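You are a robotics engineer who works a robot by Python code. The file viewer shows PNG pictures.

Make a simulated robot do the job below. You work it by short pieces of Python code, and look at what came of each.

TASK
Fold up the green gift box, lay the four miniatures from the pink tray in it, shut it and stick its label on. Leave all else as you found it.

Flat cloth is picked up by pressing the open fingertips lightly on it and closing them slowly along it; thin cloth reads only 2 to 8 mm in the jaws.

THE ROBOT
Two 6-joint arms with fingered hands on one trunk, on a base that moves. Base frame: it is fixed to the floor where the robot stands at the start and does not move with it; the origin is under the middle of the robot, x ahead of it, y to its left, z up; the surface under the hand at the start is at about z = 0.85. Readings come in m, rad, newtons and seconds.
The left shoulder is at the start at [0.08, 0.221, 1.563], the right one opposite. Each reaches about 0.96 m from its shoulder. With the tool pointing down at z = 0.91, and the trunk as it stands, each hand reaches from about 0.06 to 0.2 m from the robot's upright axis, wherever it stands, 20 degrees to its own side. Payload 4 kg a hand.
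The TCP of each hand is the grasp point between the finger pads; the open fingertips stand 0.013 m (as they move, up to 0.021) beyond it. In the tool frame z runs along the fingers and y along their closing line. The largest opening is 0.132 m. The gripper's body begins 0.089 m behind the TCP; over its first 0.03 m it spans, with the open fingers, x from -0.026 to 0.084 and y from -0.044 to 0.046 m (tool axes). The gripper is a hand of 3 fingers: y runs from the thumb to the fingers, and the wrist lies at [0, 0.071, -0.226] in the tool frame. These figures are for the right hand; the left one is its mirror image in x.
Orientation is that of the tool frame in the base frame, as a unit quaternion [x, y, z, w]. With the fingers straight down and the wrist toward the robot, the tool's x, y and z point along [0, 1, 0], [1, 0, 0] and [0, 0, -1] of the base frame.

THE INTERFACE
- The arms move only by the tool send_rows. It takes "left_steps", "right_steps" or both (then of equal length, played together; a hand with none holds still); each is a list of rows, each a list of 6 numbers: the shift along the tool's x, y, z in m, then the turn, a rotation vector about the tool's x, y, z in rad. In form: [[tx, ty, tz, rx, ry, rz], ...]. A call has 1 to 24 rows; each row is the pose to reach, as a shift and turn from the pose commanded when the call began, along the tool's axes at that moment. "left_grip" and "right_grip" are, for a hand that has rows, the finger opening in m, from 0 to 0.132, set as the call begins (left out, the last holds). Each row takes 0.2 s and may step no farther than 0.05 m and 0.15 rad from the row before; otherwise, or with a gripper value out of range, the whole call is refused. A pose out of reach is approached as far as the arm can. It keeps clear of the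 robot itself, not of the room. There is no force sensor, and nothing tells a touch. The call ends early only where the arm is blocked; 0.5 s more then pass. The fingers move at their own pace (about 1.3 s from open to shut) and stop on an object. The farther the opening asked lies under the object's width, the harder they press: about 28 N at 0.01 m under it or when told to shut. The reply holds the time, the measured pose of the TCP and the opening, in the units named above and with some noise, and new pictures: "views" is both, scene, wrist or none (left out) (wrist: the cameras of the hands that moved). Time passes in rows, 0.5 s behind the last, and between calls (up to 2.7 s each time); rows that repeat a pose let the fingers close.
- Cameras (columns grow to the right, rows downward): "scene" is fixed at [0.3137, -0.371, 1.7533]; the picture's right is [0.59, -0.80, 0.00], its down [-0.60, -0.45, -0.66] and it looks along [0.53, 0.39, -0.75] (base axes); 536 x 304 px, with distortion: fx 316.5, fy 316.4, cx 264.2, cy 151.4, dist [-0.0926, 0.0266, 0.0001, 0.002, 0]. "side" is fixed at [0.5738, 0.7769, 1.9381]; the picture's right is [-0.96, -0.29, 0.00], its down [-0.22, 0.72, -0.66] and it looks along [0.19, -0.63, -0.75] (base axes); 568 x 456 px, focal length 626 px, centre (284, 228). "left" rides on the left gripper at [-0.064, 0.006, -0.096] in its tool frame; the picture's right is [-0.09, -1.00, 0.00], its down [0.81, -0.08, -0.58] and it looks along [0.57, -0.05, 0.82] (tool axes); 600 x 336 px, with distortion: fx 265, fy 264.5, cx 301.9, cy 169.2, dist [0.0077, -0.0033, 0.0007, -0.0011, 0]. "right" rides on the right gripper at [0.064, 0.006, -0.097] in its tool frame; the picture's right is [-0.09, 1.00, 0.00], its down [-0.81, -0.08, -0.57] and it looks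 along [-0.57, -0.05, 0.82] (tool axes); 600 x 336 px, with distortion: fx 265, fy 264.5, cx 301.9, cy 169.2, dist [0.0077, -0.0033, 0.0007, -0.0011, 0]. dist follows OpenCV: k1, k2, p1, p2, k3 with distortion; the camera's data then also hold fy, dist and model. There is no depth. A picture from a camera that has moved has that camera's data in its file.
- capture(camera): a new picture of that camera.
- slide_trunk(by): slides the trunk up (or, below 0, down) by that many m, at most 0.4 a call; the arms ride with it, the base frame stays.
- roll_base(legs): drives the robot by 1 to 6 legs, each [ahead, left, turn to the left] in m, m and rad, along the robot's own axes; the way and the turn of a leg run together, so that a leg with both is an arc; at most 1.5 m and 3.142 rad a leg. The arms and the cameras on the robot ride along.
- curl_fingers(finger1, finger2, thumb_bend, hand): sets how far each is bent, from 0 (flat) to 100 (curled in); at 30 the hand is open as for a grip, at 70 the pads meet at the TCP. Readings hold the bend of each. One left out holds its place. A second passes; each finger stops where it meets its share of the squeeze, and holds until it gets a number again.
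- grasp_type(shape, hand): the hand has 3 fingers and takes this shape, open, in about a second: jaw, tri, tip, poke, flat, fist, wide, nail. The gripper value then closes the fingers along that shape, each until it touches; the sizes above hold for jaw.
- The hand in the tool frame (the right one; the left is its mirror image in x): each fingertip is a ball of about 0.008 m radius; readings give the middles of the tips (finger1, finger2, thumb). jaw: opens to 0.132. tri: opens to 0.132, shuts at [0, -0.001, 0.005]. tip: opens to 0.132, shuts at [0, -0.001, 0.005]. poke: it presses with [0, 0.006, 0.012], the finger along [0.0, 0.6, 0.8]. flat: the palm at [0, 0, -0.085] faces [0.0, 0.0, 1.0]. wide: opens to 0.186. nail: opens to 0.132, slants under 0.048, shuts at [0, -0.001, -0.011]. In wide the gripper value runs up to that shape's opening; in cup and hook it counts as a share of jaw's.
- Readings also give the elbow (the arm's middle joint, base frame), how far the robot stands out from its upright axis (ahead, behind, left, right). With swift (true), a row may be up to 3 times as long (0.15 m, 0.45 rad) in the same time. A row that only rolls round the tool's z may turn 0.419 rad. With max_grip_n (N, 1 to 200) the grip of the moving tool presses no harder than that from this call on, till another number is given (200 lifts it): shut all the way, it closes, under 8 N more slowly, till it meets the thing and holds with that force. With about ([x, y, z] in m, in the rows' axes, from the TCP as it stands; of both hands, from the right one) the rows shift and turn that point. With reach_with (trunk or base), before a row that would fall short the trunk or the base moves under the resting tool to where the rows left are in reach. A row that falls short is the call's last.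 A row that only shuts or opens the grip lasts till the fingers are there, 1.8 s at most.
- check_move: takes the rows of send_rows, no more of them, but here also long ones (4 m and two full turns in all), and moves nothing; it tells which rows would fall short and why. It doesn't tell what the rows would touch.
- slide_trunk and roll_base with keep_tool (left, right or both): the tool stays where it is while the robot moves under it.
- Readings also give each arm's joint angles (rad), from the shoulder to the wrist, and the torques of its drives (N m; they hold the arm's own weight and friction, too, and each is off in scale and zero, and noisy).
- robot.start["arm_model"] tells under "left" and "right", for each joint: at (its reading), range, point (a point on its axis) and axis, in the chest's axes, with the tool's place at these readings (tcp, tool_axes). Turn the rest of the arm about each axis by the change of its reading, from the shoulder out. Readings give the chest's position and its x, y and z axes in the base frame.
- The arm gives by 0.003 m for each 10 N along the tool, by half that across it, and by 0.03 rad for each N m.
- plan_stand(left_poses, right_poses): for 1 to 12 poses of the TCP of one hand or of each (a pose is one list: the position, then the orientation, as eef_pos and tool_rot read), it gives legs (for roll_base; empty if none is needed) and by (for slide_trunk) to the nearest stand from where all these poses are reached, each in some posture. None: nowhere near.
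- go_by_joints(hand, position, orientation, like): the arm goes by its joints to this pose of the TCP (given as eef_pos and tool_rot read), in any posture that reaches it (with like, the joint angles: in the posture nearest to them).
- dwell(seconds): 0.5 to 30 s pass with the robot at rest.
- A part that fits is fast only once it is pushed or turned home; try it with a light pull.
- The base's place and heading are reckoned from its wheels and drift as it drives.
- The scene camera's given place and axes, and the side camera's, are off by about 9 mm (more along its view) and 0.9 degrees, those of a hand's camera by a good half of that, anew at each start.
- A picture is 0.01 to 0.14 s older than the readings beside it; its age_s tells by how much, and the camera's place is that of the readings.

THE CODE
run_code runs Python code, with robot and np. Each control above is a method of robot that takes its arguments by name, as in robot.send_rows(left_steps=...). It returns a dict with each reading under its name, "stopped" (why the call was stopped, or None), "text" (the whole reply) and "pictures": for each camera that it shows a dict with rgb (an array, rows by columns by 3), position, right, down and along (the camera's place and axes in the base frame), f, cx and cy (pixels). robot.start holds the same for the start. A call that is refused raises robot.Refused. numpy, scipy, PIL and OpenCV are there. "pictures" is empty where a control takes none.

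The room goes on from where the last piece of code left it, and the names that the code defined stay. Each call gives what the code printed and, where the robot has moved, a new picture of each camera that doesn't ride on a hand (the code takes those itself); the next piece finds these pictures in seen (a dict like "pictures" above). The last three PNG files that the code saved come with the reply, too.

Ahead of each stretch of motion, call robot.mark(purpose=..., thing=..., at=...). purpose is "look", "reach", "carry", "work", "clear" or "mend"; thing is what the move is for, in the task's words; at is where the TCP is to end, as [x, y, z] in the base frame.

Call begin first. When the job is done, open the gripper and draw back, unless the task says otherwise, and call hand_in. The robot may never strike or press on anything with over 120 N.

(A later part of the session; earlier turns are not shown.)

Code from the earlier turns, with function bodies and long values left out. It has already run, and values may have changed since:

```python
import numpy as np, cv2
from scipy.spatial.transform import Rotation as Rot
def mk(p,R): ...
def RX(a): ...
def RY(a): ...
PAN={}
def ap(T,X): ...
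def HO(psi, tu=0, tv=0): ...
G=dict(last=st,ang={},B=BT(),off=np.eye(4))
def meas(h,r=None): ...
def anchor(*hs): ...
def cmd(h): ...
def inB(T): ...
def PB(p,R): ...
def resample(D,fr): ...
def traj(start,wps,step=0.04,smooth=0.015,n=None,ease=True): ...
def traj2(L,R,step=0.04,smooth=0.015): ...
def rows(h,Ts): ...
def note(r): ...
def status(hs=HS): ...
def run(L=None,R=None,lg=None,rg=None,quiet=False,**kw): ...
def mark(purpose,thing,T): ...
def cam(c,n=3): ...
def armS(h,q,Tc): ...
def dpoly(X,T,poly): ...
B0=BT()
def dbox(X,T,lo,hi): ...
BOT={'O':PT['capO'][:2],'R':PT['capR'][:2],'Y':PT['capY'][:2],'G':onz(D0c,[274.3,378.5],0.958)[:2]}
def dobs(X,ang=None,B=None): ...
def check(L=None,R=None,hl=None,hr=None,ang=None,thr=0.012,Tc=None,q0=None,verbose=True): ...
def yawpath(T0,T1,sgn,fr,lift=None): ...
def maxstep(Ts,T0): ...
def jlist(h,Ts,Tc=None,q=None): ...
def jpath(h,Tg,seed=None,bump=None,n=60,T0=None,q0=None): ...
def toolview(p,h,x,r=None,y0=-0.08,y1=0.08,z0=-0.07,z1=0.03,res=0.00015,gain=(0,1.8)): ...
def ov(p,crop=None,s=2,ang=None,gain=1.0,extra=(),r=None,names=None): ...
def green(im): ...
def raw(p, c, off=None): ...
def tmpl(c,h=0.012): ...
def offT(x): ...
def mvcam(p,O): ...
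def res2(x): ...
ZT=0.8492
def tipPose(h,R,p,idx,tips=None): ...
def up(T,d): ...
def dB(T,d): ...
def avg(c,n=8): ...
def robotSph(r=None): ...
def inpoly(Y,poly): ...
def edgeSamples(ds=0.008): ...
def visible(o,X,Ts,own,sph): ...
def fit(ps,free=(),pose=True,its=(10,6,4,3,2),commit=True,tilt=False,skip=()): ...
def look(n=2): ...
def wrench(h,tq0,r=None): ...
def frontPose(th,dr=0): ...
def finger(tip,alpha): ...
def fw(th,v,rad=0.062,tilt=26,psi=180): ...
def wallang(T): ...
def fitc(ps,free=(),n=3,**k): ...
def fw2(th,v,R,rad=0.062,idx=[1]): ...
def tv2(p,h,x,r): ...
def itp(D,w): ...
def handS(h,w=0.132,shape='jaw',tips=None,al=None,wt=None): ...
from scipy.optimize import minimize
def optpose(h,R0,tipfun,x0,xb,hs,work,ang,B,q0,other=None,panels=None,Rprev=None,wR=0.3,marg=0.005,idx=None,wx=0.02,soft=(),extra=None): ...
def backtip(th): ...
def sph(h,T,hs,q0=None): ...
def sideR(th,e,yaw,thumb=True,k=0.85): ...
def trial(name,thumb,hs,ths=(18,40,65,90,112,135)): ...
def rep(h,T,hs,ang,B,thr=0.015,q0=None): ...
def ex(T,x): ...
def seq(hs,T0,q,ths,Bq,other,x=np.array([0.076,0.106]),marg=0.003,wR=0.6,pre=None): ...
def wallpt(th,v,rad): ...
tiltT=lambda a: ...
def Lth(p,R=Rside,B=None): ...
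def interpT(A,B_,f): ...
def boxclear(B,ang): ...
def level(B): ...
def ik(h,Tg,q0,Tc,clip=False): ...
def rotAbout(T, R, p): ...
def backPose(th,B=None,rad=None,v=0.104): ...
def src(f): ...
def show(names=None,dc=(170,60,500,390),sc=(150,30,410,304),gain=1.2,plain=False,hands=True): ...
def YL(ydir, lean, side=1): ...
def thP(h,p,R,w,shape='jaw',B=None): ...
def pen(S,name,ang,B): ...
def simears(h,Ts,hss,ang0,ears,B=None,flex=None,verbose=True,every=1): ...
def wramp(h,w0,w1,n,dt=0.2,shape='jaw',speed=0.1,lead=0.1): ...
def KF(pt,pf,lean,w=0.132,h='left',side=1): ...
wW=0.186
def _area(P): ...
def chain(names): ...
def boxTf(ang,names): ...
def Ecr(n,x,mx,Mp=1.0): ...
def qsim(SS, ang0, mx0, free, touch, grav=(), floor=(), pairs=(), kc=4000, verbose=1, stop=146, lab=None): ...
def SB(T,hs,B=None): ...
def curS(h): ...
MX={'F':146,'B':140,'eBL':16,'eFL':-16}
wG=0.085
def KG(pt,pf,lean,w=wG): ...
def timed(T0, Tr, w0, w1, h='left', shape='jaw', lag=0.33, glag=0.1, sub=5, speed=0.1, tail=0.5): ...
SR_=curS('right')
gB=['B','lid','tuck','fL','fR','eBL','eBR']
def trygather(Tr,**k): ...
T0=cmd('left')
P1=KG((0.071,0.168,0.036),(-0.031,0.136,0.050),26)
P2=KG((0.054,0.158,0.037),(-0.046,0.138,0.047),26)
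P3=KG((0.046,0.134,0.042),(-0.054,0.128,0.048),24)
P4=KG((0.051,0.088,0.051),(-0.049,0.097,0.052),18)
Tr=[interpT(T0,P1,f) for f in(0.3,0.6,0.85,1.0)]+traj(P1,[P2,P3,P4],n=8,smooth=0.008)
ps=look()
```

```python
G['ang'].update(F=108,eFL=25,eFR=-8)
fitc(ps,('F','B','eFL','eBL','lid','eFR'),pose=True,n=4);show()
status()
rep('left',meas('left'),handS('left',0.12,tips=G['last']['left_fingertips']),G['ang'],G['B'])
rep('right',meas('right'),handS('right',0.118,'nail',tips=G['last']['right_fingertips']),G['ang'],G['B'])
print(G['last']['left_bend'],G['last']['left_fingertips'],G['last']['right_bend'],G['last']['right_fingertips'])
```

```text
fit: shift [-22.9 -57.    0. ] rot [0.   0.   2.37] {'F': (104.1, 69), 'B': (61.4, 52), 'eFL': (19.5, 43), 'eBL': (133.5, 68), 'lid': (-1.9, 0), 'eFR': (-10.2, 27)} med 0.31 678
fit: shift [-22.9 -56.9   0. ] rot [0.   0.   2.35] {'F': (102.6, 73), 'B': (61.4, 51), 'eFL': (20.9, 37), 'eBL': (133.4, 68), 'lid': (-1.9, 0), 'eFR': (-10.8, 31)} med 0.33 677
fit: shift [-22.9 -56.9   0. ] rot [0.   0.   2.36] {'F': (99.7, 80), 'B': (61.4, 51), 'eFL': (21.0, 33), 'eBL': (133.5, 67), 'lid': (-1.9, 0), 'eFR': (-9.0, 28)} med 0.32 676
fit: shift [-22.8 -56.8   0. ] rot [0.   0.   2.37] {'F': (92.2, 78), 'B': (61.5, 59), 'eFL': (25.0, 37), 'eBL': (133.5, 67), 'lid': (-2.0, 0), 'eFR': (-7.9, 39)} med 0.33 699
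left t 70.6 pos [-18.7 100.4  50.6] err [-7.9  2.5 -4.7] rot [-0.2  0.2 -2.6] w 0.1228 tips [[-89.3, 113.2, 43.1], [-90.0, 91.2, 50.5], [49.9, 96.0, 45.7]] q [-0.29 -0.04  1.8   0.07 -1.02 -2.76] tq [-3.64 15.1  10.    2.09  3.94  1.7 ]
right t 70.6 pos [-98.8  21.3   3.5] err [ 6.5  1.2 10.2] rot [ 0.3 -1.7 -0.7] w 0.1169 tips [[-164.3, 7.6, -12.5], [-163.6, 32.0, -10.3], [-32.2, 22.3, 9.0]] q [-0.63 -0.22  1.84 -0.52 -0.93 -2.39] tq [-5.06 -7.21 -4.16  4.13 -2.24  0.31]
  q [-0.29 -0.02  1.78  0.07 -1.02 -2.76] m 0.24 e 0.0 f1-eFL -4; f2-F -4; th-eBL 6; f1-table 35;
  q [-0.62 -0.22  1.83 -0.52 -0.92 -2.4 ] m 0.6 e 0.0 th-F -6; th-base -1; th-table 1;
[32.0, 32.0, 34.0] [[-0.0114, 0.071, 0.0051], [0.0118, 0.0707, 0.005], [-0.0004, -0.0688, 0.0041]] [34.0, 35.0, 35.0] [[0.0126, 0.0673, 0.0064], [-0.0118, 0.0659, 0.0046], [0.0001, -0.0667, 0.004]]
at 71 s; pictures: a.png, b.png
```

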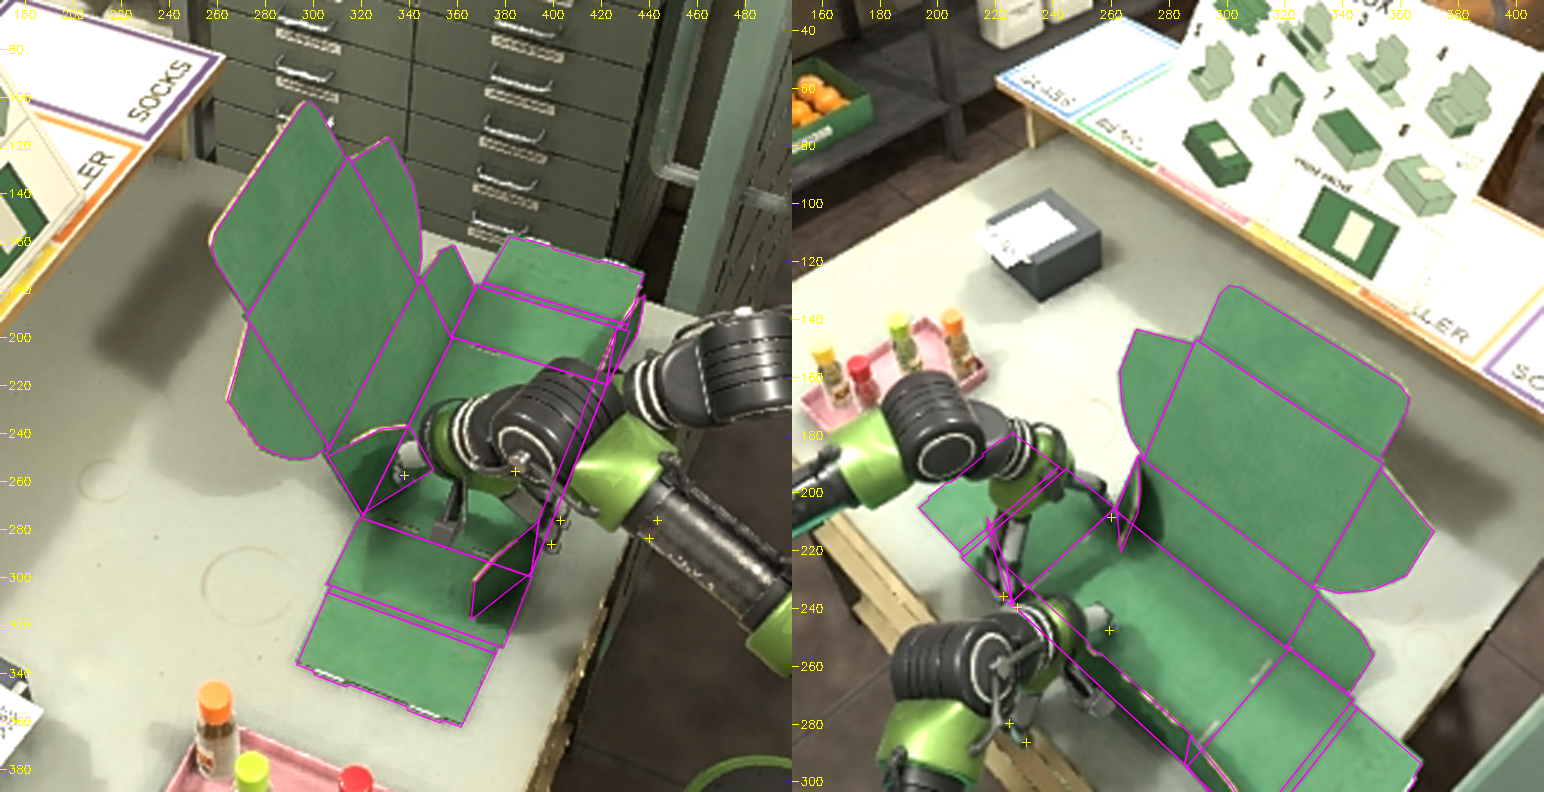

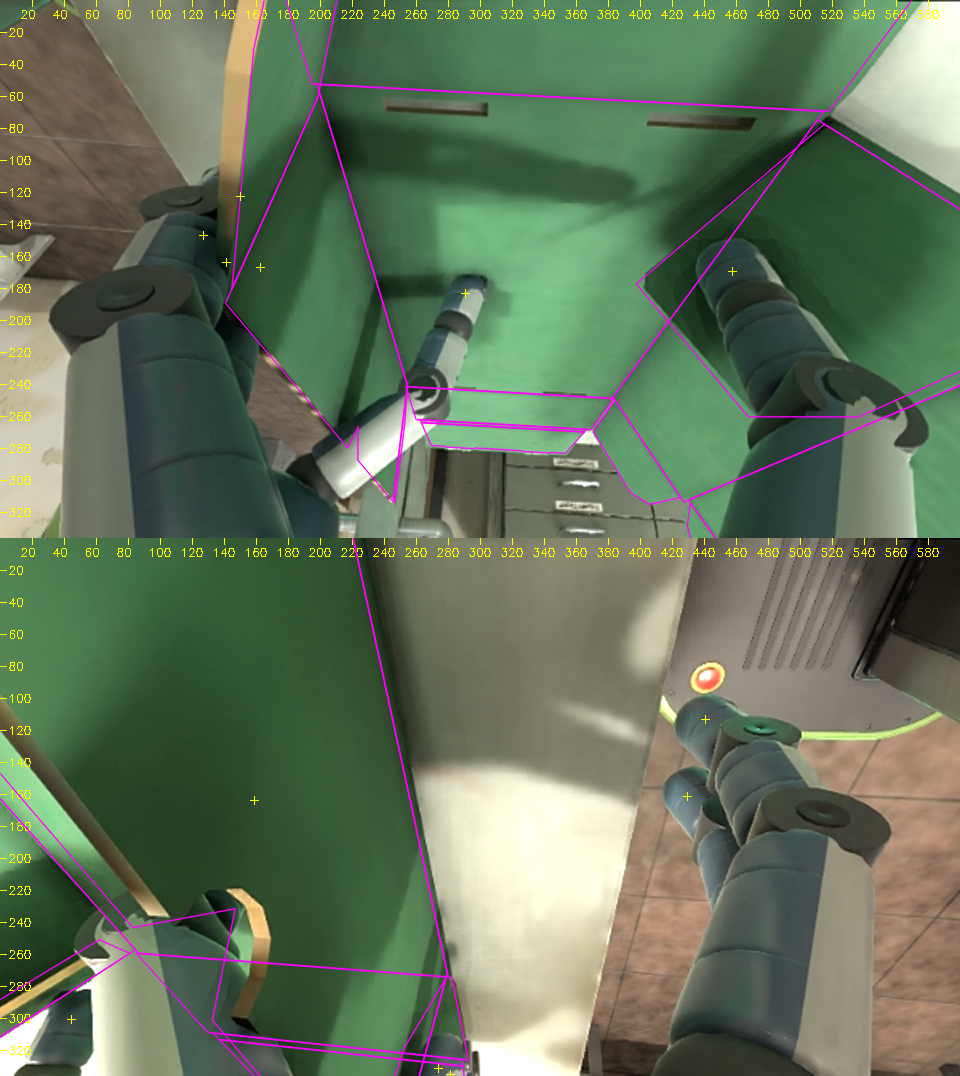

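```python
hG=handS('left',wG)
def idP(p,R,hs,idx,B=None): return (G['B'] if B is None else B)@mk(np.array(p)-R@hs[0][idx,:3].reshape(-1,3).mean(0),R)
Rq=YL((-1,-0.09,0.0),18)
Qs=[idP(p,Rq,hG,23) for p in[(-0.112,0.100,0.050),(-0.113,0.150,0.048),(-0.104,0.174,0.046),(-0.069,0.172,0.045),(-0.048,0.163,0.045),(-0.037,0.146,0.046),(-0.040,0.126,0.048),(-0.046,0.105,0.050),(-0.054,0.086,0.050)]]
Tr=traj(cmd('left'),Qs,step=0.024,smooth=0.005);print(len(Tr),maxstep(Tr,cmd('left')))
Td,hd=timed(cmd('left'),Tr,0.123,wG,glag=0.3,speed=0.08,sub=6)
SS=[SB(T,x) for T,x in zip(Td,hd)][16:]
MX.update(eBL=133,eFL=25)
SR_=curS('right');SR_[:,2]+=0.005
o1,_=qsim(SS,{**G['ang'],'eBL':67},MX,['B','eBL'],['eBL','B','fL','lid'],grav=gB,floor=['eBL'],verbose=6)
o2,_=qsim([np.vstack([s,SR_]) for s in SS],{**G['ang'],'F':73,'eFL':12},MX,['F','eFL'],['eFL','F'],floor=['eFL'],verbose=6)
A=[{**a,'F':b['F'],'eFL':b['eFL']} for a,b in zip(o1,o2)]
check(L=Td[16:],hl=hd[16:],ang=A)
```

```text
13 (np.float64(0.022673714195786305), 0.038950484183582594)
0 B 61 eBL 66 | 
6 B 61 eBL 66 | 
12 B 61 eBL 66 | 
18 B 61 eBL 66 | 
24 B 61 eBL 66 | 
30 B 61 eBL 66 | 
36 B 61 eBL 66 | 
42 B 61 eBL 66 | 
48 B 61 eBL 66 | 
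54 B 62 eBL 73 | eBL:s35(108,163,-9) 0.2N
60 B 60 eBL 98 | eBL:s35(105,164,-9) 0.8N
66 B 58 eBL 110 | eBL:s35(101,170,-9) 0.9N
72 B 58 eBL 113 | eBL:s35(100,172,-9) 1.0N
77 B 58 eBL 113 | eBL:s35(100,172,-9) 1.0N
0 F 58 eFL 12 | F:s11(-125,115,9) 1.1N
6 F 45 eFL 11 | eFL:s11(-129,125,9) 1.9N
12 F 38 eFL 4 | eFL:s11(-132,142,8) 2.1N
18 F 41 eFL -2 | eFL:s11(-132,164,8) 2.0N
24 F 45 eFL -3 | eFL:s11(-127,186,9) 2.0N
30 F 61 eFL -2 | eFL:s11(-118,194,9) 1.0N
36 F 70 eFL 9 | eFL:s11(-110,195,9) 0.3N
42 F 73 eFL 12 | 
48 F 73 eFL 12 | 
54 F 73 eFL 12 | 
60 F 73 eFL 12 | 
66 F 73 eFL 12 | 
72 F 73 eFL 12 | 
77 F 73 eFL 12 | 
n 78 jointmargin {'left': (0.16, 5, 32), 'right': (0.58, 5, 77)} maxdq {'left': 0.01, 'right': 0.0} qend {'left': [-0.31, -0.01, 1.77, -0.07, -1.01, -2.58], 'right': [-0.62, -0.22, 1.81, -0.49, -0.92, -2.42]}
   r th-table -11@0 ; r th-base -7@0 ; l f1-eFL -1@12 ; l f1-F -0@1 ; l th-eBL -0@68 ; r th-F 1@38 ; r body-F 2@38 ; r f1-F 4@12 ; r f2-F 4@12 ; l f2-eFL 4@30 ; l f2-F 4@0 ; r cam-F 8@33 ; LR - 46@68,f2,th
at 71 s; pictures: none, as the robot has not moved
```

```python
Tr=[interpT(cmd('left'),Qs[0],0.85)]+traj(Qs[0],Qs[1:],step=0.026,smooth=0.005);print(len(Tr),maxstep(Tr,cmd('left')))
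Td,hd=timed(cmd('left'),Tr,0.123,wG,glag=0.3,speed=0.08,sub=6)
SS=[SB(T,x) for T,x in zip(Td,hd)][12:]
print(np.round(SS[0][[11,23,35],:3]*1000))
o2,_=qsim([np.vstack([s,SR_]) for s in SS],{**G['ang'],'F':90,'eFL':22},MX,['F','eFL'],['eFL','F'],floor=['eFL'],verbose=4)
A=[{**G['ang'],'eBL':67,'F':b['F'],'eFL':b['eFL']} for b in o2]
check(L=Td[12:],hl=hd[12:],ang=A)
```

```text
11 (np.float64(0.04794462476185916), 0.08236261202799755)
[[-120.  120.   43.]
 [-119.   97.   51.]
 [   9.  118.   48.]]
0 F 73 eFL 12 | 
4 F 73 eFL 12 | 
8 F 73 eFL 12 | 
12 F 73 eFL 12 | 
16 F 73 eFL 12 | 
20 F 73 eFL 12 | 
24 F 73 eFL 12 | eFL:s19(-147,179,-11) -0.4N
28 F 83 eFL 19 | eFL:s23(-122,172,-9) 0.8N
32 F 88 eFL 33 | eFL:s23(-122,170,-9) 1.4N F:s75(-168,21,5) 0.1N
36 F 83 eFL 52 | eFL:s23(-119,173,-9) 1.3N
40 F 78 eFL 70 | eFL:s23(-115,171,-9) 1.4N
44 F 74 eFL 88 | eFL:s23(-112,169,-9) 1.4N
48 F 69 eFL 106 | eFL:s23(-111,168,-9) 1.5N
52 F 66 eFL 119 | eFL:s23(-110,169,-9) 1.5N
56 F 64 eFL 129 | eFL:s23(-111,171,-9) 1.4N
60 F 63 eFL 136 | eFL:s23(-111,173,-9) 1.3N
64 F 63 eFL 136 | eFL:s23(-111,173,-9) 1.3N
68 F 63 eFL 136 | eFL:s23(-111,173,-9) 1.3N
n 69 jointmargin {'left': (0.16, 5, 27), 'right': (0.58, 5, 68)} maxdq {'left': 0.02, 'right': 0.0} qend {'left': [-0.31, -0.01, 1.77, -0.07, -1.01, -2.58], 'right': [-0.62, -0.22, 1.81, -0.49, -0.92, -2.42]}
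   r th-F -11@31 ; r th-table -11@0 ; l th-eBL -10@49 ; r th-base -7@0 ; l f2-eFL -0@47 ; r body-F 1@40 ; l f2-F 5@0 ; r cam-F 8@53 ; l f1-eFL 8@0 ; l f1-F 9@0 ; LR - 46@60,f2,th
at 71 s; pictures: none, as the robot has not moved
```

```python
mark('mend','front left ear of the green gift box',Qs[-1])
Tr=[interpT(cmd('left'),Qs[0],0.8)]+traj(interpT(cmd('left'),Qs[0],0.8),Qs,step=0.024,smooth=0.005);print(len(Tr),maxstep(Tr,cmd('left')))
run(L=Tr)
ps=look();G['ang'].update(eBL=112,B=61,eFL=134,F=65);fitc(ps,('F','B','eFL','eBL','lid'),pose=True);show()
```

```text
12 (np.float64(0.04512435271704395), 0.07751775249693887)
left t 73.8 pos [ -9.2 101.   46.3] err [-3.6 -2.4 -4.7] rot [-0.1  0.2 -1. ] w 0.0836 tips [[-60.6, 108.3, 38.2], [-56.4, 83.6, 43.9], [42.6, 103.5, 42.4]] q [-0.31 -0.03  1.78 -0.05 -1.   -2.6 ] tq [-0.09  7.43  7.92  0.37  0.61  0.18]
fit: shift [-22.7 -56.6   0. ] rot [0.   0.   2.33] {'F': (65.5, 55), 'B': (61.1, 63), 'eFL': (140.6, 57), 'eBL': (116.4, 68), 'lid': (-1.2, 0)} med 0.37 704
fit: shift [-22.7 -56.7   0. ] rot [0.   0.   2.35] {'F': (67.7, 58), 'B': (61.2, 62), 'eFL': (148.5, 48), 'eBL': (120.4, 74), 'lid': (-1.4, 0)} med 0.34 703
fit: shift [-22.7 -56.7   0. ] rot [0.   0.   2.38] {'F': (67.7, 58), 'B': (61.5, 62), 'eFL': (148.4, 45), 'eBL': (122.7, 75), 'lid': (-1.9, 0)} med 0.34 700
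at 74 s; pictures: scene, side, a.png, b.png
```

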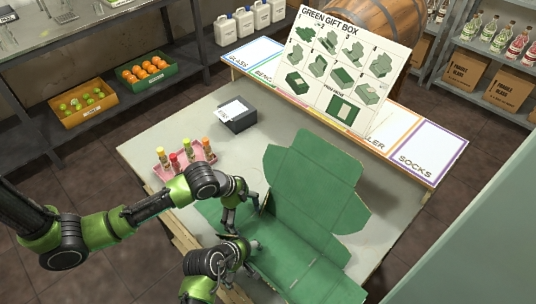

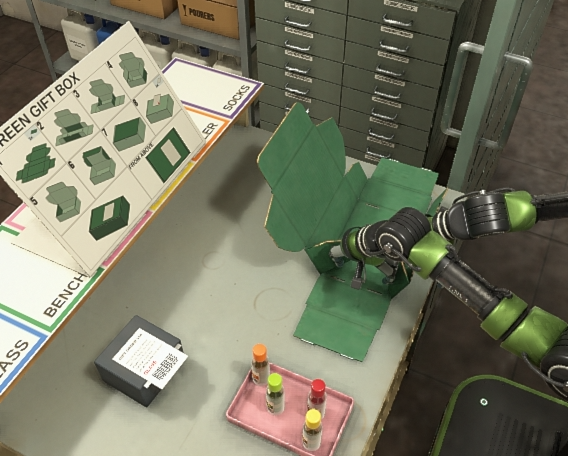

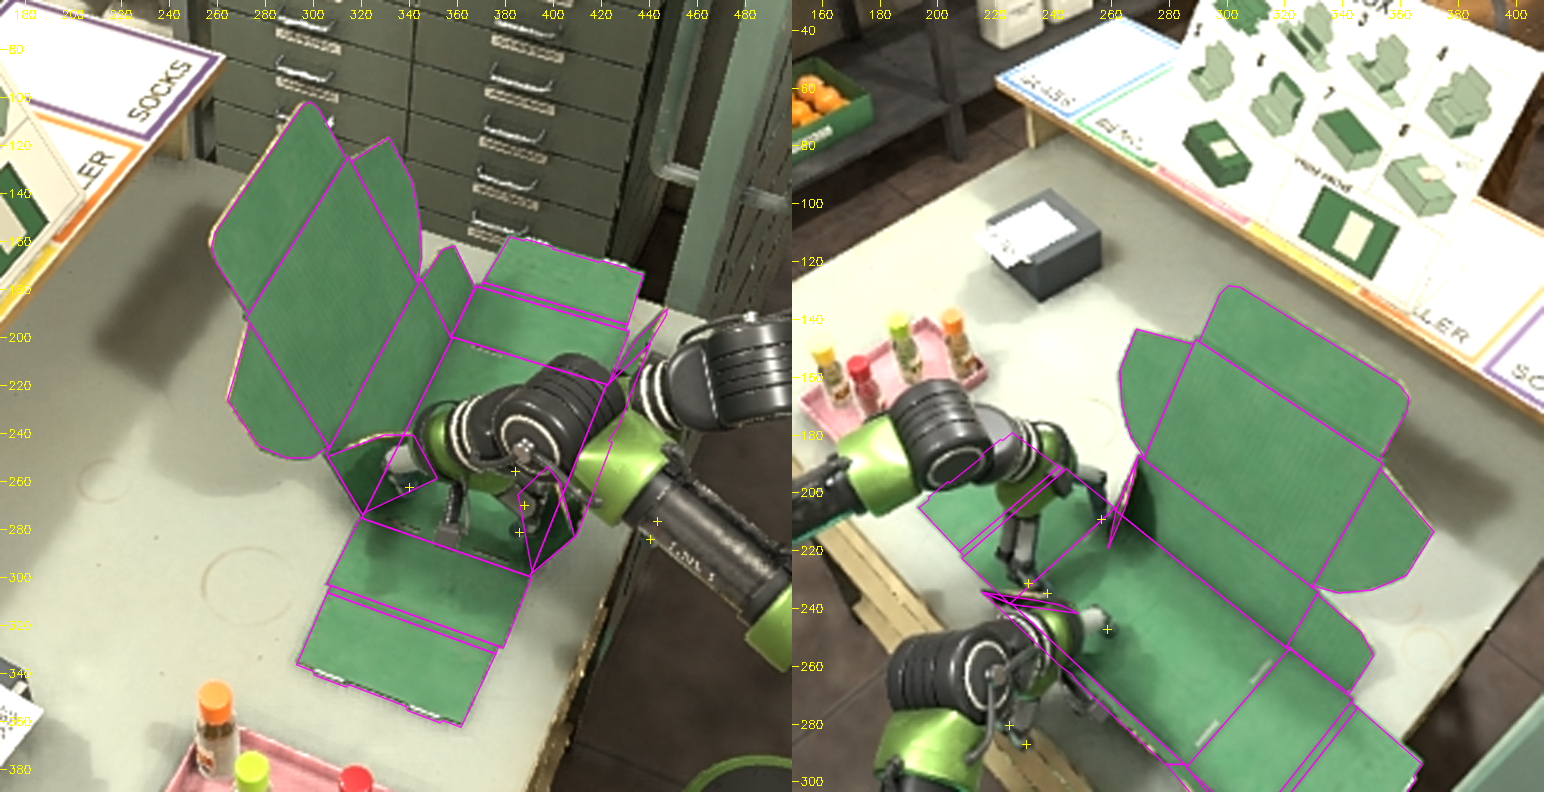

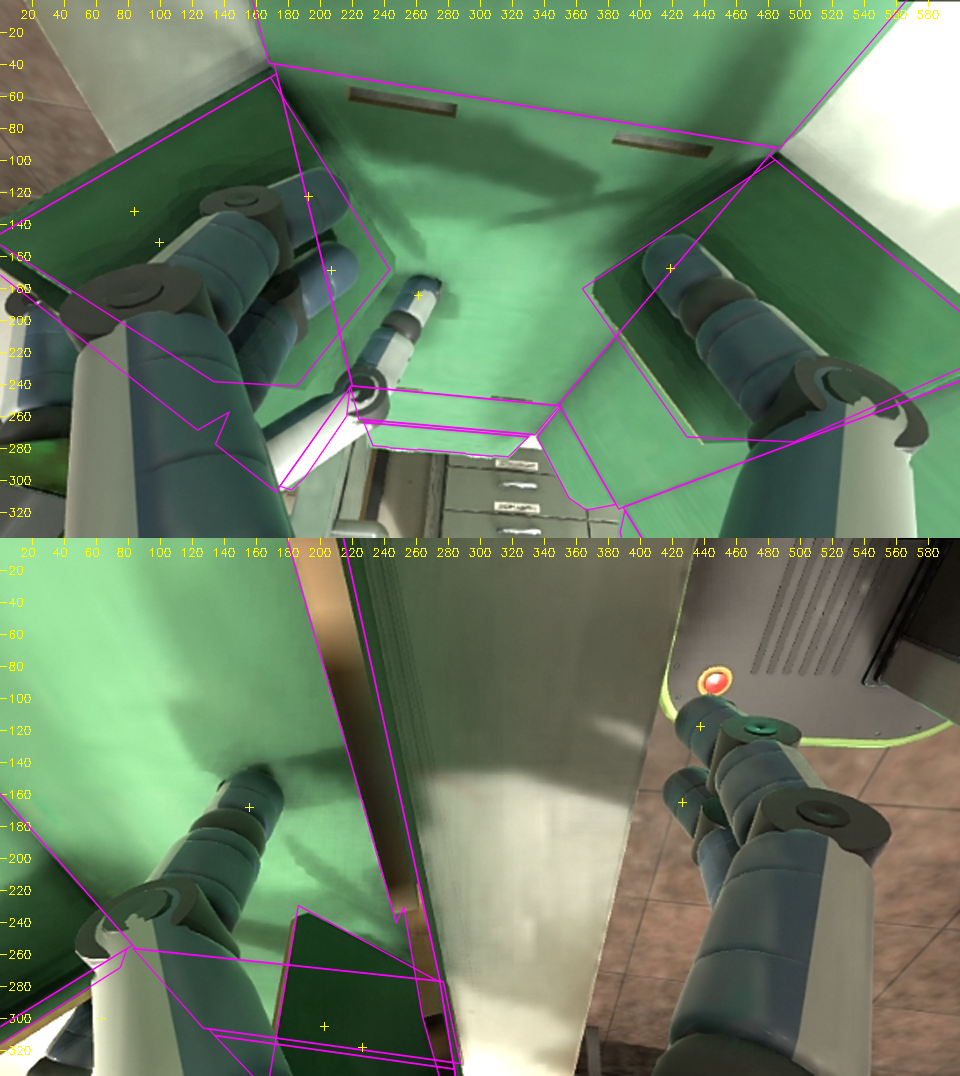

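```python
anchor('left');G['B']=level(G['B']);Bf=G['B'].copy()
MX.update(eFL=148)
print({k:np.round(ap(np.linalg.inv(Bf),np.r_[v,ZT])[:2],3) for k,v in BOT.items()})
print('table edge in box frame',[np.round(ap(np.linalg.inv(Bf)@B0,[-0.170,v,0]),3) for v in(-0.311,0,0.25)])
wL=0.06;hL=handS('left',wL);hN0=handS('right',0.0,'nail');hN1=handS('right',0.118,'nail')
angR={**G['ang'],'F':70,'B':66,'eFL':74,'eBL':67,'lid':0}
Rp=HO(180,10,12)
def pinchR(th,v=-0.015,r=0.048,dz=0,R=None,B=None): return idP(wallpt(th,v,r)+[0,0,dz],Rp if R is None else R,(np.array([[0,0.001,-0.0125,0]]),),0,B)
print('right pinch');rep('right',pinchR(70),hN1,angR,Bf);rep('right',pinchR(70),hN0,angR,Bf);rep('right',pinchR(90),hN0,{**angR,'F':90},Bf)
def pitchB(p,roll=0,B=None): return (Bf if B is None else B)@mk([0.0785,0,0],RY(p))@mk([-0.0785,0,0],np.eye(3))
print(np.round(ap(np.linalg.inv(Bf)@pitchB(20),[[-0.072,0.28,0],wallpt(70,-0.015,0.048)]),4))
for psi,tu,tv in[(-90,50,0),(-90,45,0),(-80,50,0),(-70,45,0),(-60,45,0),(-90,55,-5)]:
    R=HO(psi,tu,tv);S=hL[0];Y=(R@S[:,:3].T).T;up_=[11,23][int(Y[23,2]>Y[11,2])];lo=(Y[:36,2]-S[:36,3]).min()
    T=idP((-0.048,0.258,Y[up_,2]-lo+0.004),R,hL,up_);print(psi,tu,tv,'upper',up_,'z',round(Y[up_,2]-lo+0.004,4))
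    rep('left',T,hL,angR,pitchB(20),q0=[0,0,1.7,0,-1,-1.5])
```

```text
{'O': array([0.09 , 0.393]), 'R': array([-0.03 ,  0.415]), 'Y': array([-0.044,  0.469]), 'G': array([0.041, 0.434])}
table edge in box frame [array([-0.158, -0.249,  0.   ]), array([-0.147,  0.062,  0.   ]), array([-0.138,  0.312,  0.   ])]
right pinch
  q [-0.39 -0.3   1.97 -0.2  -0.8  -2.61] m 0.39 e 0.0 f1-table 12;
  q [-0.39 -0.3   1.97 -0.2  -0.8  -2.61] m 0.39 e 0.0 f2-F -3; f1-table 33;
  q [-0.37 -0.26  1.94 -0.18 -0.81 -2.64] m 0.36 e 0.0 f1-F -2; f1-table 36;
[[-0.0629  0.28    0.0515]
 [-0.0687 -0.015   0.1026]]
-90 50 0 upper 23 z 0.0304
  q [-0.28 -0.42  1.85 -1.07 -1.13 -0.58] m 0.72 e 0.0 f2-IL -2; f1-table 4; th-tray 20;
-90 45 0 upper 23 z 0.029
  q [-0.26 -0.4   1.87 -0.99 -1.18 -0.72] m 0.69 e 0.0001 f2-IL -4; f1-table 4; th-tray 20;
-80 50 0 upper 23 z 0.0305
  q [-0.28 -0.41  1.86 -0.96 -1.2  -0.5 ] m 0.71 e 0.0 f2-IL -4; th-table 4; th-tray 17;
-70 45 0 upper 23 z 0.0377
  q [-0.26 -0.38  1.91 -0.79 -1.35 -0.55] m 0.65 e 0.0 f2-IL -10; th-table 4; th-tray 24;
-60 45 0 upper 23 z 0.0456
  q [-0.25 -0.38  1.95 -0.68 -1.43 -0.47] m 0.58 e 0.0001 f2-IL -8; th-table 4; th-tray 34;
-90 55 -5 upper 23 z 0.0316
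  q [-0.25 -0.45  1.82 -1.08 -1.02 -0.44] m 0.7 e 0.0 f2-IL -2; f1-table 4; th-tray 14;
at 74 s; pictures: none, as the robot has not moved
```

```python
Rs=HO(-90,50,0)
S0=idP((-0.100,0.256,0.033),Rs,hL,23)
T0=cmd('left');Rl=inB(T0)[:3,:3]
X1=PB((-0.012,0.150,0.056),Rl)
def slerpR(A,B_,f): return A@Rot.from_rotvec(f*Rot.from_matrix(A.T@B_).as_rotvec()).as_matrix()
X2=PB((-0.030,0.205,0.085),slerpR(Rl,Rs,0.15))
X3=PB((-0.095,0.265,0.085),slerpR(Rl,Rs,0.65))
TL_=traj(T0,[X1,X2,X3,S0],step=0.046,smooth=0.012);print(len(TL_),maxstep(TL_,T0))
R0=cmd('right');Rm=meas('right')
RP=pinchR(70)
TR_=[R0]*2+traj(R0,[up(Rm,0.022),RP],n=4,smooth=0.008);print(maxstep(TR_,R0))
hs=[hG]*6+[hL]*20
angs=[{**angR,'eFL':e,'eBL':b} for e,b in[(130,108),(90,70)]]+[angR]*20
q=check(L=TL_,R=TR_,hl=hs,hr=hN1,ang=angs,thr=0.02)
print(np.round([inB(T)[:3,3]*1000 for T in TL_]))
```

```text
14 (np.float64(0.04348094359982857), 0.13441284127306202)
(np.float64(0.02105220474472379), 0.09418355851207005)
n 14 jointmargin {'left': (0.29, 5, 1), 'right': (0.39, 5, 5)} maxdq {'left': 0.27, 'right': 0.15} qend {'left': [-0.39, -0.55, 1.93, -1.09, -1.2, -0.48], 'right': [-0.39, -0.3, 1.97, -0.2, -0.8, -2.61]}
   r th-table -8@0 ; r th-base -8@0 ; r body-F 4@0 ; r th-F 5@0 ; l f2-eFL 5@0 ; l f1-table 7@13 ; r cam-F 9@0 ; r f1-table 12@4 ; r f2-table 15@3 ; l th-eBL 16@0 ; l th-table 16@13 ; LR - 69@0,f2,th
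[[ -11.  125.   51.]
 [ -17.  166.   64.]
 [ -27.  197.   80.]
 [ -38.  213.   85.]
 [ -49.  223.   85.]
 [ -60.  233.   85.]
 [ -71.  243.   85.]
 [ -82.  253.   85.]
 [ -93.  263.   84.]
 [ -98.  271.   73.]
 [-103.  278.   59.]
 [-107.  285.   45.]
 [-110.  290.   33.]
 [-112.  293.   27.]]
at 74 s; pictures: none, as the robot has not moved
```

```python
TR_=[R0]*3+traj(R0,[up(Rm,0.022),RP],n=4,smooth=0.008)
mark('reach','left side wing and front wall of the green gift box',S0)
run(L=TL_[:7],R=TR_)
ps=look();G['ang'].update(angR);fitc(ps,('F','B','eFL','eBL','lid','eFR'),pose=True);show()
```

```text
left t 76.4 pos [-69.8 242.8  86.4] err [ 1.7 -0.4  1.4] rot [ 0.3  0.4 -0.2] w 0.0843 tips [[-111.1, 214.7, 70.4], [-96.4, 199.1, 83.3], [-31.0, 277.5, 88.6]] q [-0.08 -0.46  2.16 -0.4  -0.82 -1.94] tq [ 0.9   1.02  8.29 -0.15  0.66  0.11]
right t 76.4 pos [-91.7 -12.4  33.2] err [ 0.   0.1 -1. ] rot [ 0.1  0.  -0.1] w 0.1182 tips [[-156.9, -20.9, 13.0], [-155.8, 2.6, 20.1], [-24.6, -13.6, 40.8]] q [-0.4  -0.32  1.98 -0.22 -0.79 -2.59] tq [ 0.26  3.1   6.57 -0.2   0.64  0.07]
fit: shift [-30.8 -56.7   0. ] rot [0.   0.   2.96] {'F': (66.0, 90), 'B': (58.9, 80), 'eFL': (71.2, 93), 'eBL': (64.3, 110), 'lid': (-0.7, 0), 'eFR': (-4.1, 4)} med 0.31 854
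fit: shift [-30.8 -56.7   0. ] rot [0.   0.   2.96] {'F': (65.9, 88), 'B': (58.9, 79), 'eFL': (71.1, 92), 'eBL': (64.3, 110), 'lid': (-0.8, 0), 'eFR': (-4.9, 4)} med 0.3 852
fit: shift [-30.8 -56.7   0. ] rot [0.   0.   2.96] {'F': (65.9, 89), 'B': (58.9, 79), 'eFL': (71.1, 92), 'eBL': (64.3, 109), 'lid': (-0.8, 0), 'eFR': (-4.4, 4)} med 0.3 852
at 76 s; pictures: scene, side, a.png, b.png
```

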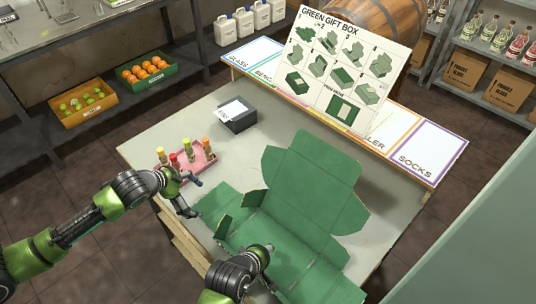

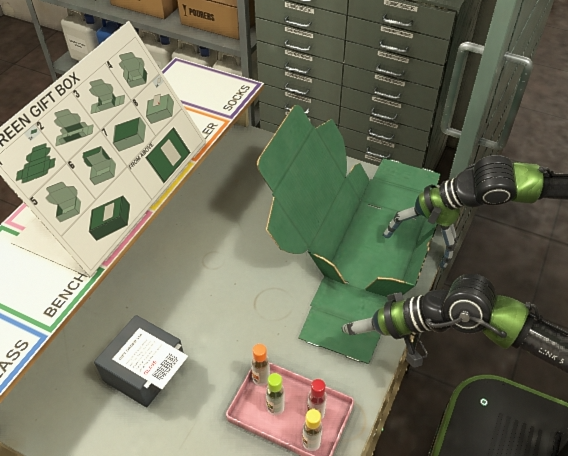

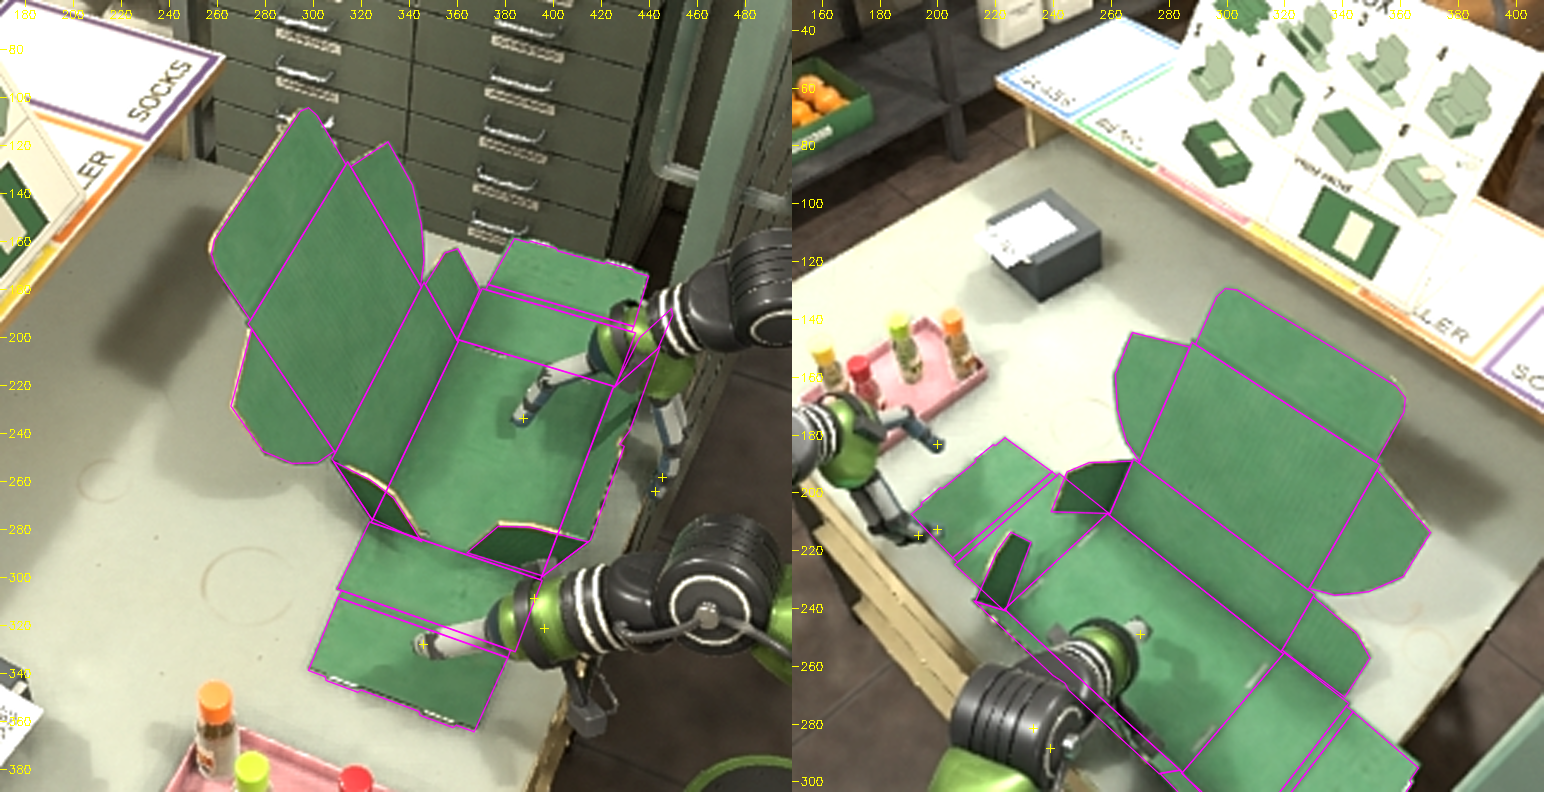

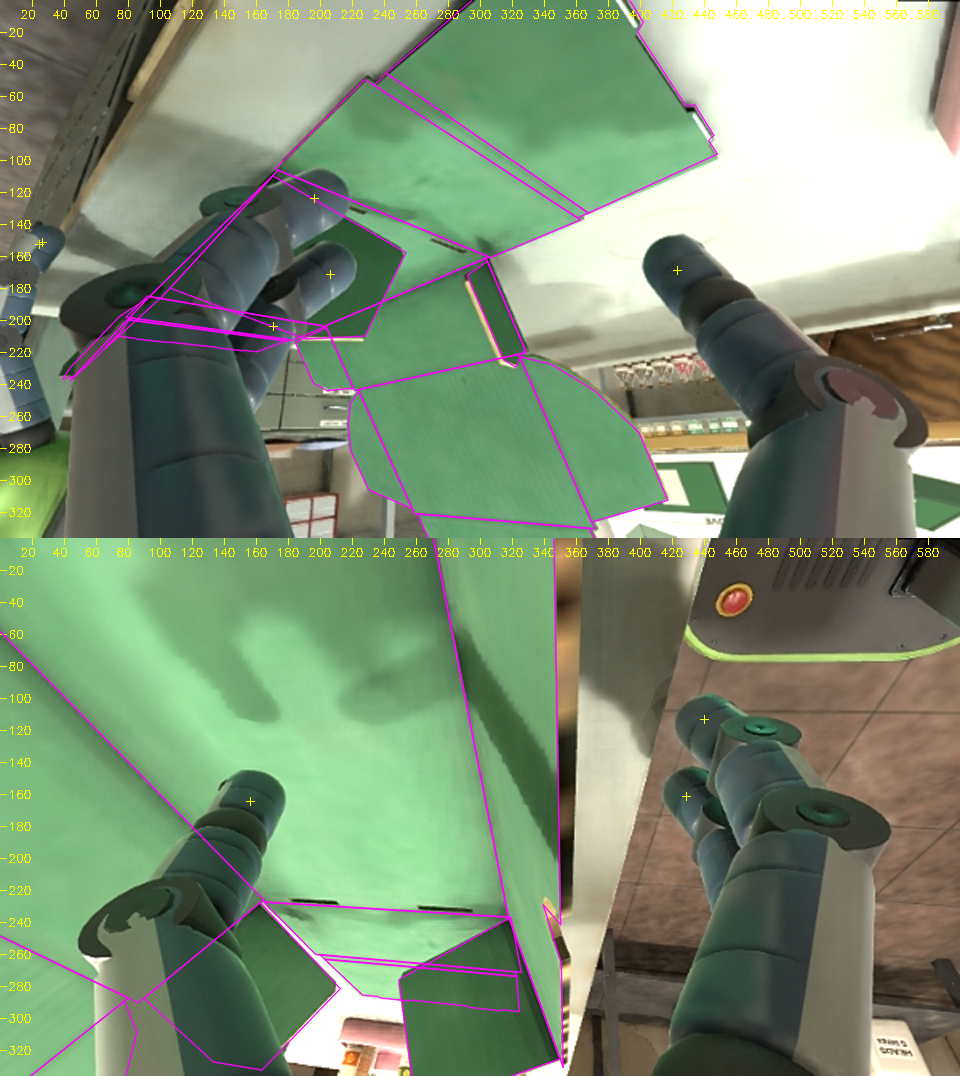

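```python
def edgepts(n,ds=0.004):
    P=PAN[n]['poly'];E=np.vstack([np.linspace(P[i],P[(i+1)%len(P)],max(2,int(np.linalg.norm(P[i]-P[(i+1)%len(P)])/ds)),endpoint=False) for i in range(len(P))]);return np.c_[E,np.zeros(len(E))]
EPS={n:edgepts(n,0.002) for n in PAN}
def rollsim(wall,ear,th0,e0,bfrac=0.5,kw=0.004,ke=0.0008,grav=0.0608,a=90,verbose=True):
    names=chain([ear,'IL']);x=np.array([th0,90.5]);rest=th0+grav*np.cos(np.radians(th0))/kw;Eprev=None;Ep=EPS[ear]
    for ph in np.arange(0,181,1.0):
        b=min(ph*bfrac,90) if bfrac>=0.5 else max(ph*bfrac,ph-90);A={'SL':a,'TL':b,'IL':ph-b}
        def parts(x):
            Ts=boxTf({**A,wall:x[0],ear:x[1]},names);X=ap(Ts[ear],Ep);o={}
            for n in('SL','TL','IL'): d=0.001-dpoly(X,Ts[n],PAN[n]['poly']);o[n]=(max(d.max(),0),X[d.argmax()])
            o['fl']=(max(0.002-X[:,2].min(),0),X[X[:,2].argmin()]);return o
        def E(x): return 1000*(np.radians(0.5*kw*(x[0]-rest)**2+0.5*ke*(x[1]-e0)**2)+grav*np.sin(np.radians(x[0]))+sum(0.5*30000*v[0]**2 for v in parts(x).values()))
        for it in range(12):
            r=minimize(E,x,method='L-BFGS-B',bounds=[(v-0.7,v+0.7) for v in x],options=dict(maxiter=20,eps=1e-3));dx=np.abs(r.x-x).max();x=r.x
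            if dx<0.65: break
        if verbose and ph%10==0: print(int(ph),'wall %.0f ear %.0f'%tuple(x),'M %.0f'%((r.fun-(Eprev or r.fun))/np.radians(1)),' '.join('%s %.1fN@%s'%(k,v[0]*30000,np.round(v[1]*1000).astype(int)) for k,v in parts(x).items() if v[0]>0))
        Eprev=r.fun
print('59');rollsim('B','eBL',59,64)
print('67');rollsim('B','eBL',67,64)
```

```text
59
0 wall 59 ear 89 M 0 SL 0.1N@[ 17 120  43] TL 0.1N@[ 38 120  79] IL 0.1N@[ 43 120  88]
10 wall 59 ear 90 M 3 IL 0.4N@[ 70 119  90]
20 wall 59 ear 92 M 3 IL 0.5N@[ 69 118  90]
30 wall 60 ear 93 M 4 IL 0.5N@[ 69 116  89]
40 wall 60 ear 95 M 5 IL 0.6N@[ 68 114  89]
50 wall 61 ear 97 M 7 IL 0.7N@[ 67 112  89]
60 wall 63 ear 100 M 11 IL 1.0N@[ 65 110  88]
70 wall 69 ear 101 M 16 IL 1.4N@[ 56 109  87]
80 wall 76 ear 94 M 6 TL 0.2N@[ 45 116  83] IL 1.4N@[ 45 116  83]
90 wall 77 ear 94 M 6 TL 0.6N@[ 43 116  83] IL 1.1N@[ 43 116  83]
100 wall 78 ear 94 M 6 TL 0.9N@[ 42 115  82] IL 0.9N@[ 42 115  82]
110 wall 79 ear 94 M 6 TL 1.2N@[ 40 115  81] IL 0.7N@[ 40 115  81]
120 wall 80 ear 94 M 6 TL 1.4N@[ 39 115  81] IL 0.5N@[ 39 115  81]
130 wall 81 ear 94 M 6 TL 1.5N@[ 38 115  80] IL 0.3N@[ 38 115  80]
140 wall 82 ear 94 M 6 TL 1.6N@[ 37 115  79] IL 0.1N@[ 37 115  79]
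150 wall 82 ear 94 M 5 TL 1.7N@[ 35 115  79]
160 wall 84 ear 89 M 2 SL 0.1N@[  4 120  13] TL 1.7N@[ 33 120  77]
170 wall 85 ear 89 M 2 SL 0.2N@[  4 120  13] TL 1.7N@[ 33 120  77]
180 wall 85 ear 89 M 2 SL 0.3N@[  4 120  12] TL 1.7N@[ 32 120  77]
67
0 wall 67 ear 89 M 0 SL 0.2N@[ 11 120  34] TL 0.2N@[ 31 120  80]
10 wall 67 ear 90 M 2 IL 0.4N@[ 57 119  87]
20 wall 68 ear 91 M 2 IL 0.4N@[ 56 118  87]
30 wall 69 ear 92 M 2 IL 0.5N@[ 55 118  87]
40 wall 70 ear 92 M 3 IL 0.6N@[ 53 117  86]
50 wall 72 ear 93 M 3 IL 0.7N@[ 51 116  85]
60 wall 74 ear 93 M 3 TL 0.1N@[ 48 117  85] IL 0.7N@[ 48 117  85]
70 wall 75 ear 93 M 3 TL 0.3N@[ 46 116  84] IL 0.6N@[ 46 116  84]
80 wall 76 ear 93 M 4 TL 0.5N@[ 45 116  83] IL 0.5N@[ 45 116  83]
90 wall 77 ear 94 M 4 TL 0.6N@[ 43 116  83] IL 0.4N@[ 43 116  83]
100 wall 78 ear 94 M 4 TL 0.8N@[ 42 115  82] IL 0.3N@[ 42 115  82]
110 wall 79 ear 94 M 4 TL 0.9N@[ 40 115  81] IL 0.2N@[ 40 115  81]
120 wall 80 ear 94 M 4 TL 1.0N@[ 39 115  81] IL 0.1N@[ 39 115  81]
130 wall 81 ear 94 M 4 TL 1.1N@[ 38 115  80] IL 0.0N@[ 38 115  80]
140 wall 83 ear 91 M 2 TL 1.2N@[ 34 118  78]
150 wall 84 ear 89 M 1 SL 0.1N@[  4 120  13] TL 1.2N@[ 33 120  78]
160 wall 84 ear 89 M 1 SL 0.1N@[  4 120  13] TL 1.2N@[ 33 120  77]
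170 wall 85 ear 89 M 1 SL 0.2N@[  4 120  13] TL 1.2N@[ 33 120  77]
180 wall 85 ear 89 M 1 SL 0.3N@[  4 120  12] TL 1.2N@[ 32 120  77]
at 76 s; pictures: none, as the robot has not moved
```

```python
def rollfric(wall,ear,th0,e0,mu,kw=0.004,ke=0.0008,grav=0.0608,a=90,kc=8000,Mu=0.11,step=1.5,pr=15):
    names=chain([ear,'IL']);x=np.array([th0,90.,0.]);rest=th0+grav*np.cos(np.radians(th0))/kw;Ep=EPS[ear];Ep=Ep[np.abs(Ep[:,0])>0.13];mx=[0,0];prevT=None;out=[]
    def TT(x,ph): return boxTf({'SL':a,'TL':x[2],'IL':ph-x[2],wall:x[0],ear:x[1]},names)
    def con(Ts):
        X=ap(Ts[ear],Ep);o={}
        for n in('SL','TL','IL'): d=0.001-dpoly(X,Ts[n],PAN[n]['poly']);j=d.argmax();o[n]=(max(d[j],0),j)
        return o,X
    prevT=TT(x,0);Eprev=None;mxN=0
    for ph in np.arange(step,181,step):
        N={}
        for outer in range(4):
            def E(x,fr=True):
                Ts=TT(x,ph);o,X=con(Ts)
                e=np.radians(0.5*kw*(x[0]-rest)**2+0.5*ke*(x[1]-e0)**2)+grav*np.sin(np.radians(x[0]))+sum(0.5*kc*v[0]**2 for v in o.values())
                e+=np.radians(Mu*(abs(x[2])+abs(ph-x[2]))+0.0004*(x[2]**2+(ph-x[2])**2))
                for n,(f,j) in N.items():
                    s=ap(np.linalg.inv(Ts[n]),X[j])-ap(np.linalg.inv(prevT[n])@prevT[ear],Ep[j]);e+=mu*f*np.sqrt(s[0]**2+s[1]**2+(2e-5)**2)
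                return 1000*e
            if outer==0:
                o,_=con(prevT);N={n:(v[0]*kc,v[1]) for n,v in o.items() if v[0]>0 and n!='SL'}
            for it in range(6):
                r=minimize(E,x,method='L-BFGS-B',bounds=[(v-0.8,v+0.8) for v in x],options=dict(maxiter=25,eps=1e-4));dx=np.abs(r.x-x).max();x=r.x
                if dx<0.75: break
            o,X=con(TT(x,ph));N={n:(0.5*(v[0]*kc+N.get(n,(v[0]*kc,))[0]),v[1]) for n,v in o.items() if v[0]>0 and n!='SL'}
        prevT=TT(x,ph);f=sum(v[0] for v in N.values());mxN=max(mxN,f)
        if round(ph/step)%round(pr/step)==0: out.append('%d:w%.0f e%.0f b%.0f N%.1f'%(ph,*x,f))
    print('th0',th0,'mu',mu,'maxN %.1f'%mxN,' | '.join(out))
import time;t=time.time()
rollfric('B','eBL',59,64,0.35);print(time.time()-t)
```

```text
th0 59 mu 0.35 maxN 15.7 15:w59 e90 b5 N0.5 | 30:w59 e93 b12 N0.6 | 45:w60 e96 b19 N0.9 | 60:w60 e99 b25 N1.7 | 75:w62 e105 b26 N5.3 | 90:w62 e105 b27 N13.0 | 105:w64 e108 b55 N5.9 | 120:w59 e64 b60 N0.0 | 135:w59 e64 b67 N0.0 | 150:w59 e64 b75 N0.0 | 165:w59 e64 b82 N0.0 | 180:w59 e64 b90 N0.0
37.007840394973755
at 76 s; pictures: none, as the robot has not moved
```

```python
rollfric('B','eBL',68,64,0.35,kc=20000,step=2,pr=16)
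rollfric('B','eBL',59,64,0.2,kc=20000,step=2,pr=16)
```

```text
th0 68 mu 0.35 maxN 48.6 16:w68 e90 b6 N0.4 | 32:w68 e91 b13 N0.6 | 48:w69 e93 b21 N0.9 | 64:w70 e95 b27 N1.6 | 80:w72 e97 b29 N4.4 | 96:w75 e97 b29 N8.5 | 112:w77 e94 b47 N3.7 | 128:w78 e93 b47 N9.2 | 144:w78 e93 b48 N17.7 | 160:w78 e93 b50 N27.9 | 176:w78 e92 b53 N40.3
th0 59 mu 0.2 maxN 5.3 16:w59 e91 b6 N0.4 | 32:w59 e93 b13 N0.6 | 48:w60 e96 b21 N0.8 | 64:w61 e101 b27 N1.5 | 80:w65 e110 b31 N3.4 | 96:w77 e98 b40 N2.4 | 112:w77 e93 b44 N4.2 | 128:w79 e94 b52 N4.5 | 144:w80 e94 b60 N4.4 | 160:w82 e94 b69 N3.9 | 176:w83 e93 b80 N2.9
at 76 s; pictures: none, as the robot has not moved
```

```python
G['B']=level(G['B']);Bf=G['B'].copy();angR=dict(G['ang']);angR['lid']=0
anchor('left','right')
RP=pinchR(66)
Bt=pitchB(18)
RT=RP.copy();RT[:3,3]+=ap(Bt,wallpt(66,-0.015,0.048))-ap(Bf,wallpt(66,-0.015,0.048))
RT=rotAbout(RT,RX(1.5),ap(Bt,wallpt(66,-0.015,0.048)))
S0=idP((-0.098,0.256,0.033),Rs,hL,23)
T0=cmd('left');X3=PB((-0.100,0.268,0.078),slerpR(Rl,Rs,0.68))
TL_=traj(T0,[X3,S0],n=8,smooth=0.012);print(maxstep(TL_,T0))
R0=cmd('right')
TR_=[interpT(R0,RP,0.6)]+[RP]*6+traj(RP,[RT],n=4,smooth=0)
print(np.round(inB(RP)[:3,3]*1000),np.round(inB(R0)[:3,3]*1000),np.round(inB(RT)[:3,3]*1000))
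check(L=TL_,R=TR_[:7],hl=hL,hr=[hN1,hN1,handS('right',0.08,'nail'),handS('right',0.04,'nail'),hN0],ang=angR,thr=0.02)
rep('left',S0,hL,angR,Bt,q0=[0,0,1.7,0,-1,-1.5]);print(boxclear(Bt,angR))
```

```text
(np.float64(0.016996576572229794), 0.12219633863945564)
[-95. -12.  33.] [-84. -12.  33.] [-72. -12.  85.]
n 8 jointmargin {'left': (0.4, 2, 1), 'right': (0.39, 5, 0)} maxdq {'left': 0.25, 'right': 0.01} qend {'left': [-0.43, -0.56, 1.94, -1.09, -1.24, -0.45], 'right': [-0.4, -0.33, 1.99, -0.2, -0.79, -2.61]}
   r f2-F -3@4 ; r f1-F -1@4 ; r th-F 0@4 ; l f1-table 7@7 ; r f1-table 15@0 ; l th-table 16@7 ; r f2-table 20@0 ; LR - 185@7,wrist,wrist
  q [-0.43 -0.56  1.94 -1.09 -1.24 -0.45] m 0.59 e 0.0 f1-table 7; th-tray 38;
{'table': 0, 'door': 29}
at 76 s; pictures: none, as the robot has not moved
```

```python
mark('work','left side wing of the green gift box',S0)
run(L=TL_,R=TR_,lg=wL,rg=0.0)
ps=look();G['B']=Bt.copy();fitc(ps,('F','B','eFL','eBL','lid','SL','SR'),pose=True,tilt=True,n=4);show()
```

```text
left t 79.3 pos [-109.4  293.2   27.1] err [0.1 0.1 0.1] rot [-0.1 -0.4  0.4] w 0.06 tips [[-112.9, 256.0, 14.6], [-98.1, 255.6, 33.4], [-106.2, 332.7, 24.7]] q [-0.44 -0.57  1.94 -1.1  -1.25 -0.42] tq [ 0.69 -2.14  7.79 -0.8   0.    0.15]
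right t 79.3 pos [-73.4 -11.4  85.7] err [-1.   0.8  0.3] rot [-0.2 -0.1  0.1] w 0.044 tips [[-113.7, -21.9, 77.2], [-102.1, -1.7, 94.3], [-48.3, -15.5, 102.3]] q [-0.37 -0.28  2.1  -0.13 -0.93 -2.68] tq [ 0.35  3.47  7.12 -0.09  0.63  0.01]
fit: shift [-29.  -55.5  23.3] rot [-0.72 15.56  2.7 ] {'F': (71.1, 47), 'B': (70.3, 88), 'eFL': (77.2, 31), 'eBL': (65.3, 76), 'lid': (-26.6, 34), 'SL': (0.3, 17), 'SR': (1.6, 17)} med 0.41 548
fit: shift [-31.1 -55.5  14.4] rot [-0.28  8.9   3.11] {'F': (79.3, 71), 'B': (64.3, 87), 'eFL': (71.8, 42), 'eBL': (64.3, 74), 'lid': (-26.9, 34), 'SL': (0.2, 32), 'SR': (0.6, 20)} med 0.41 634
fit: shift [-31.3 -56.4   8.5] rot [-0.16  4.71  3.11] {'F': (80.5, 78), 'B': (60.2, 87), 'eFL': (64.0, 70), 'eBL': (63.8, 75), 'lid': (-27.2, 34), 'SL': (0.2, 41), 'SR': (0.9, 19)} med 0.39 690
fit: shift [-31.1 -56.5   6.8] rot [-0.26  3.45  3.07] {'F': (73.8, 71), 'B': (58.8, 85), 'eFL': (67.9, 79), 'eBL': (64.3, 75), 'lid': (-27.4, 34), 'SL': (0.6, 35), 'SR': (1.0, 21)} med 0.38 689
at 79 s; pictures: scene, side, a.png, b.png
```

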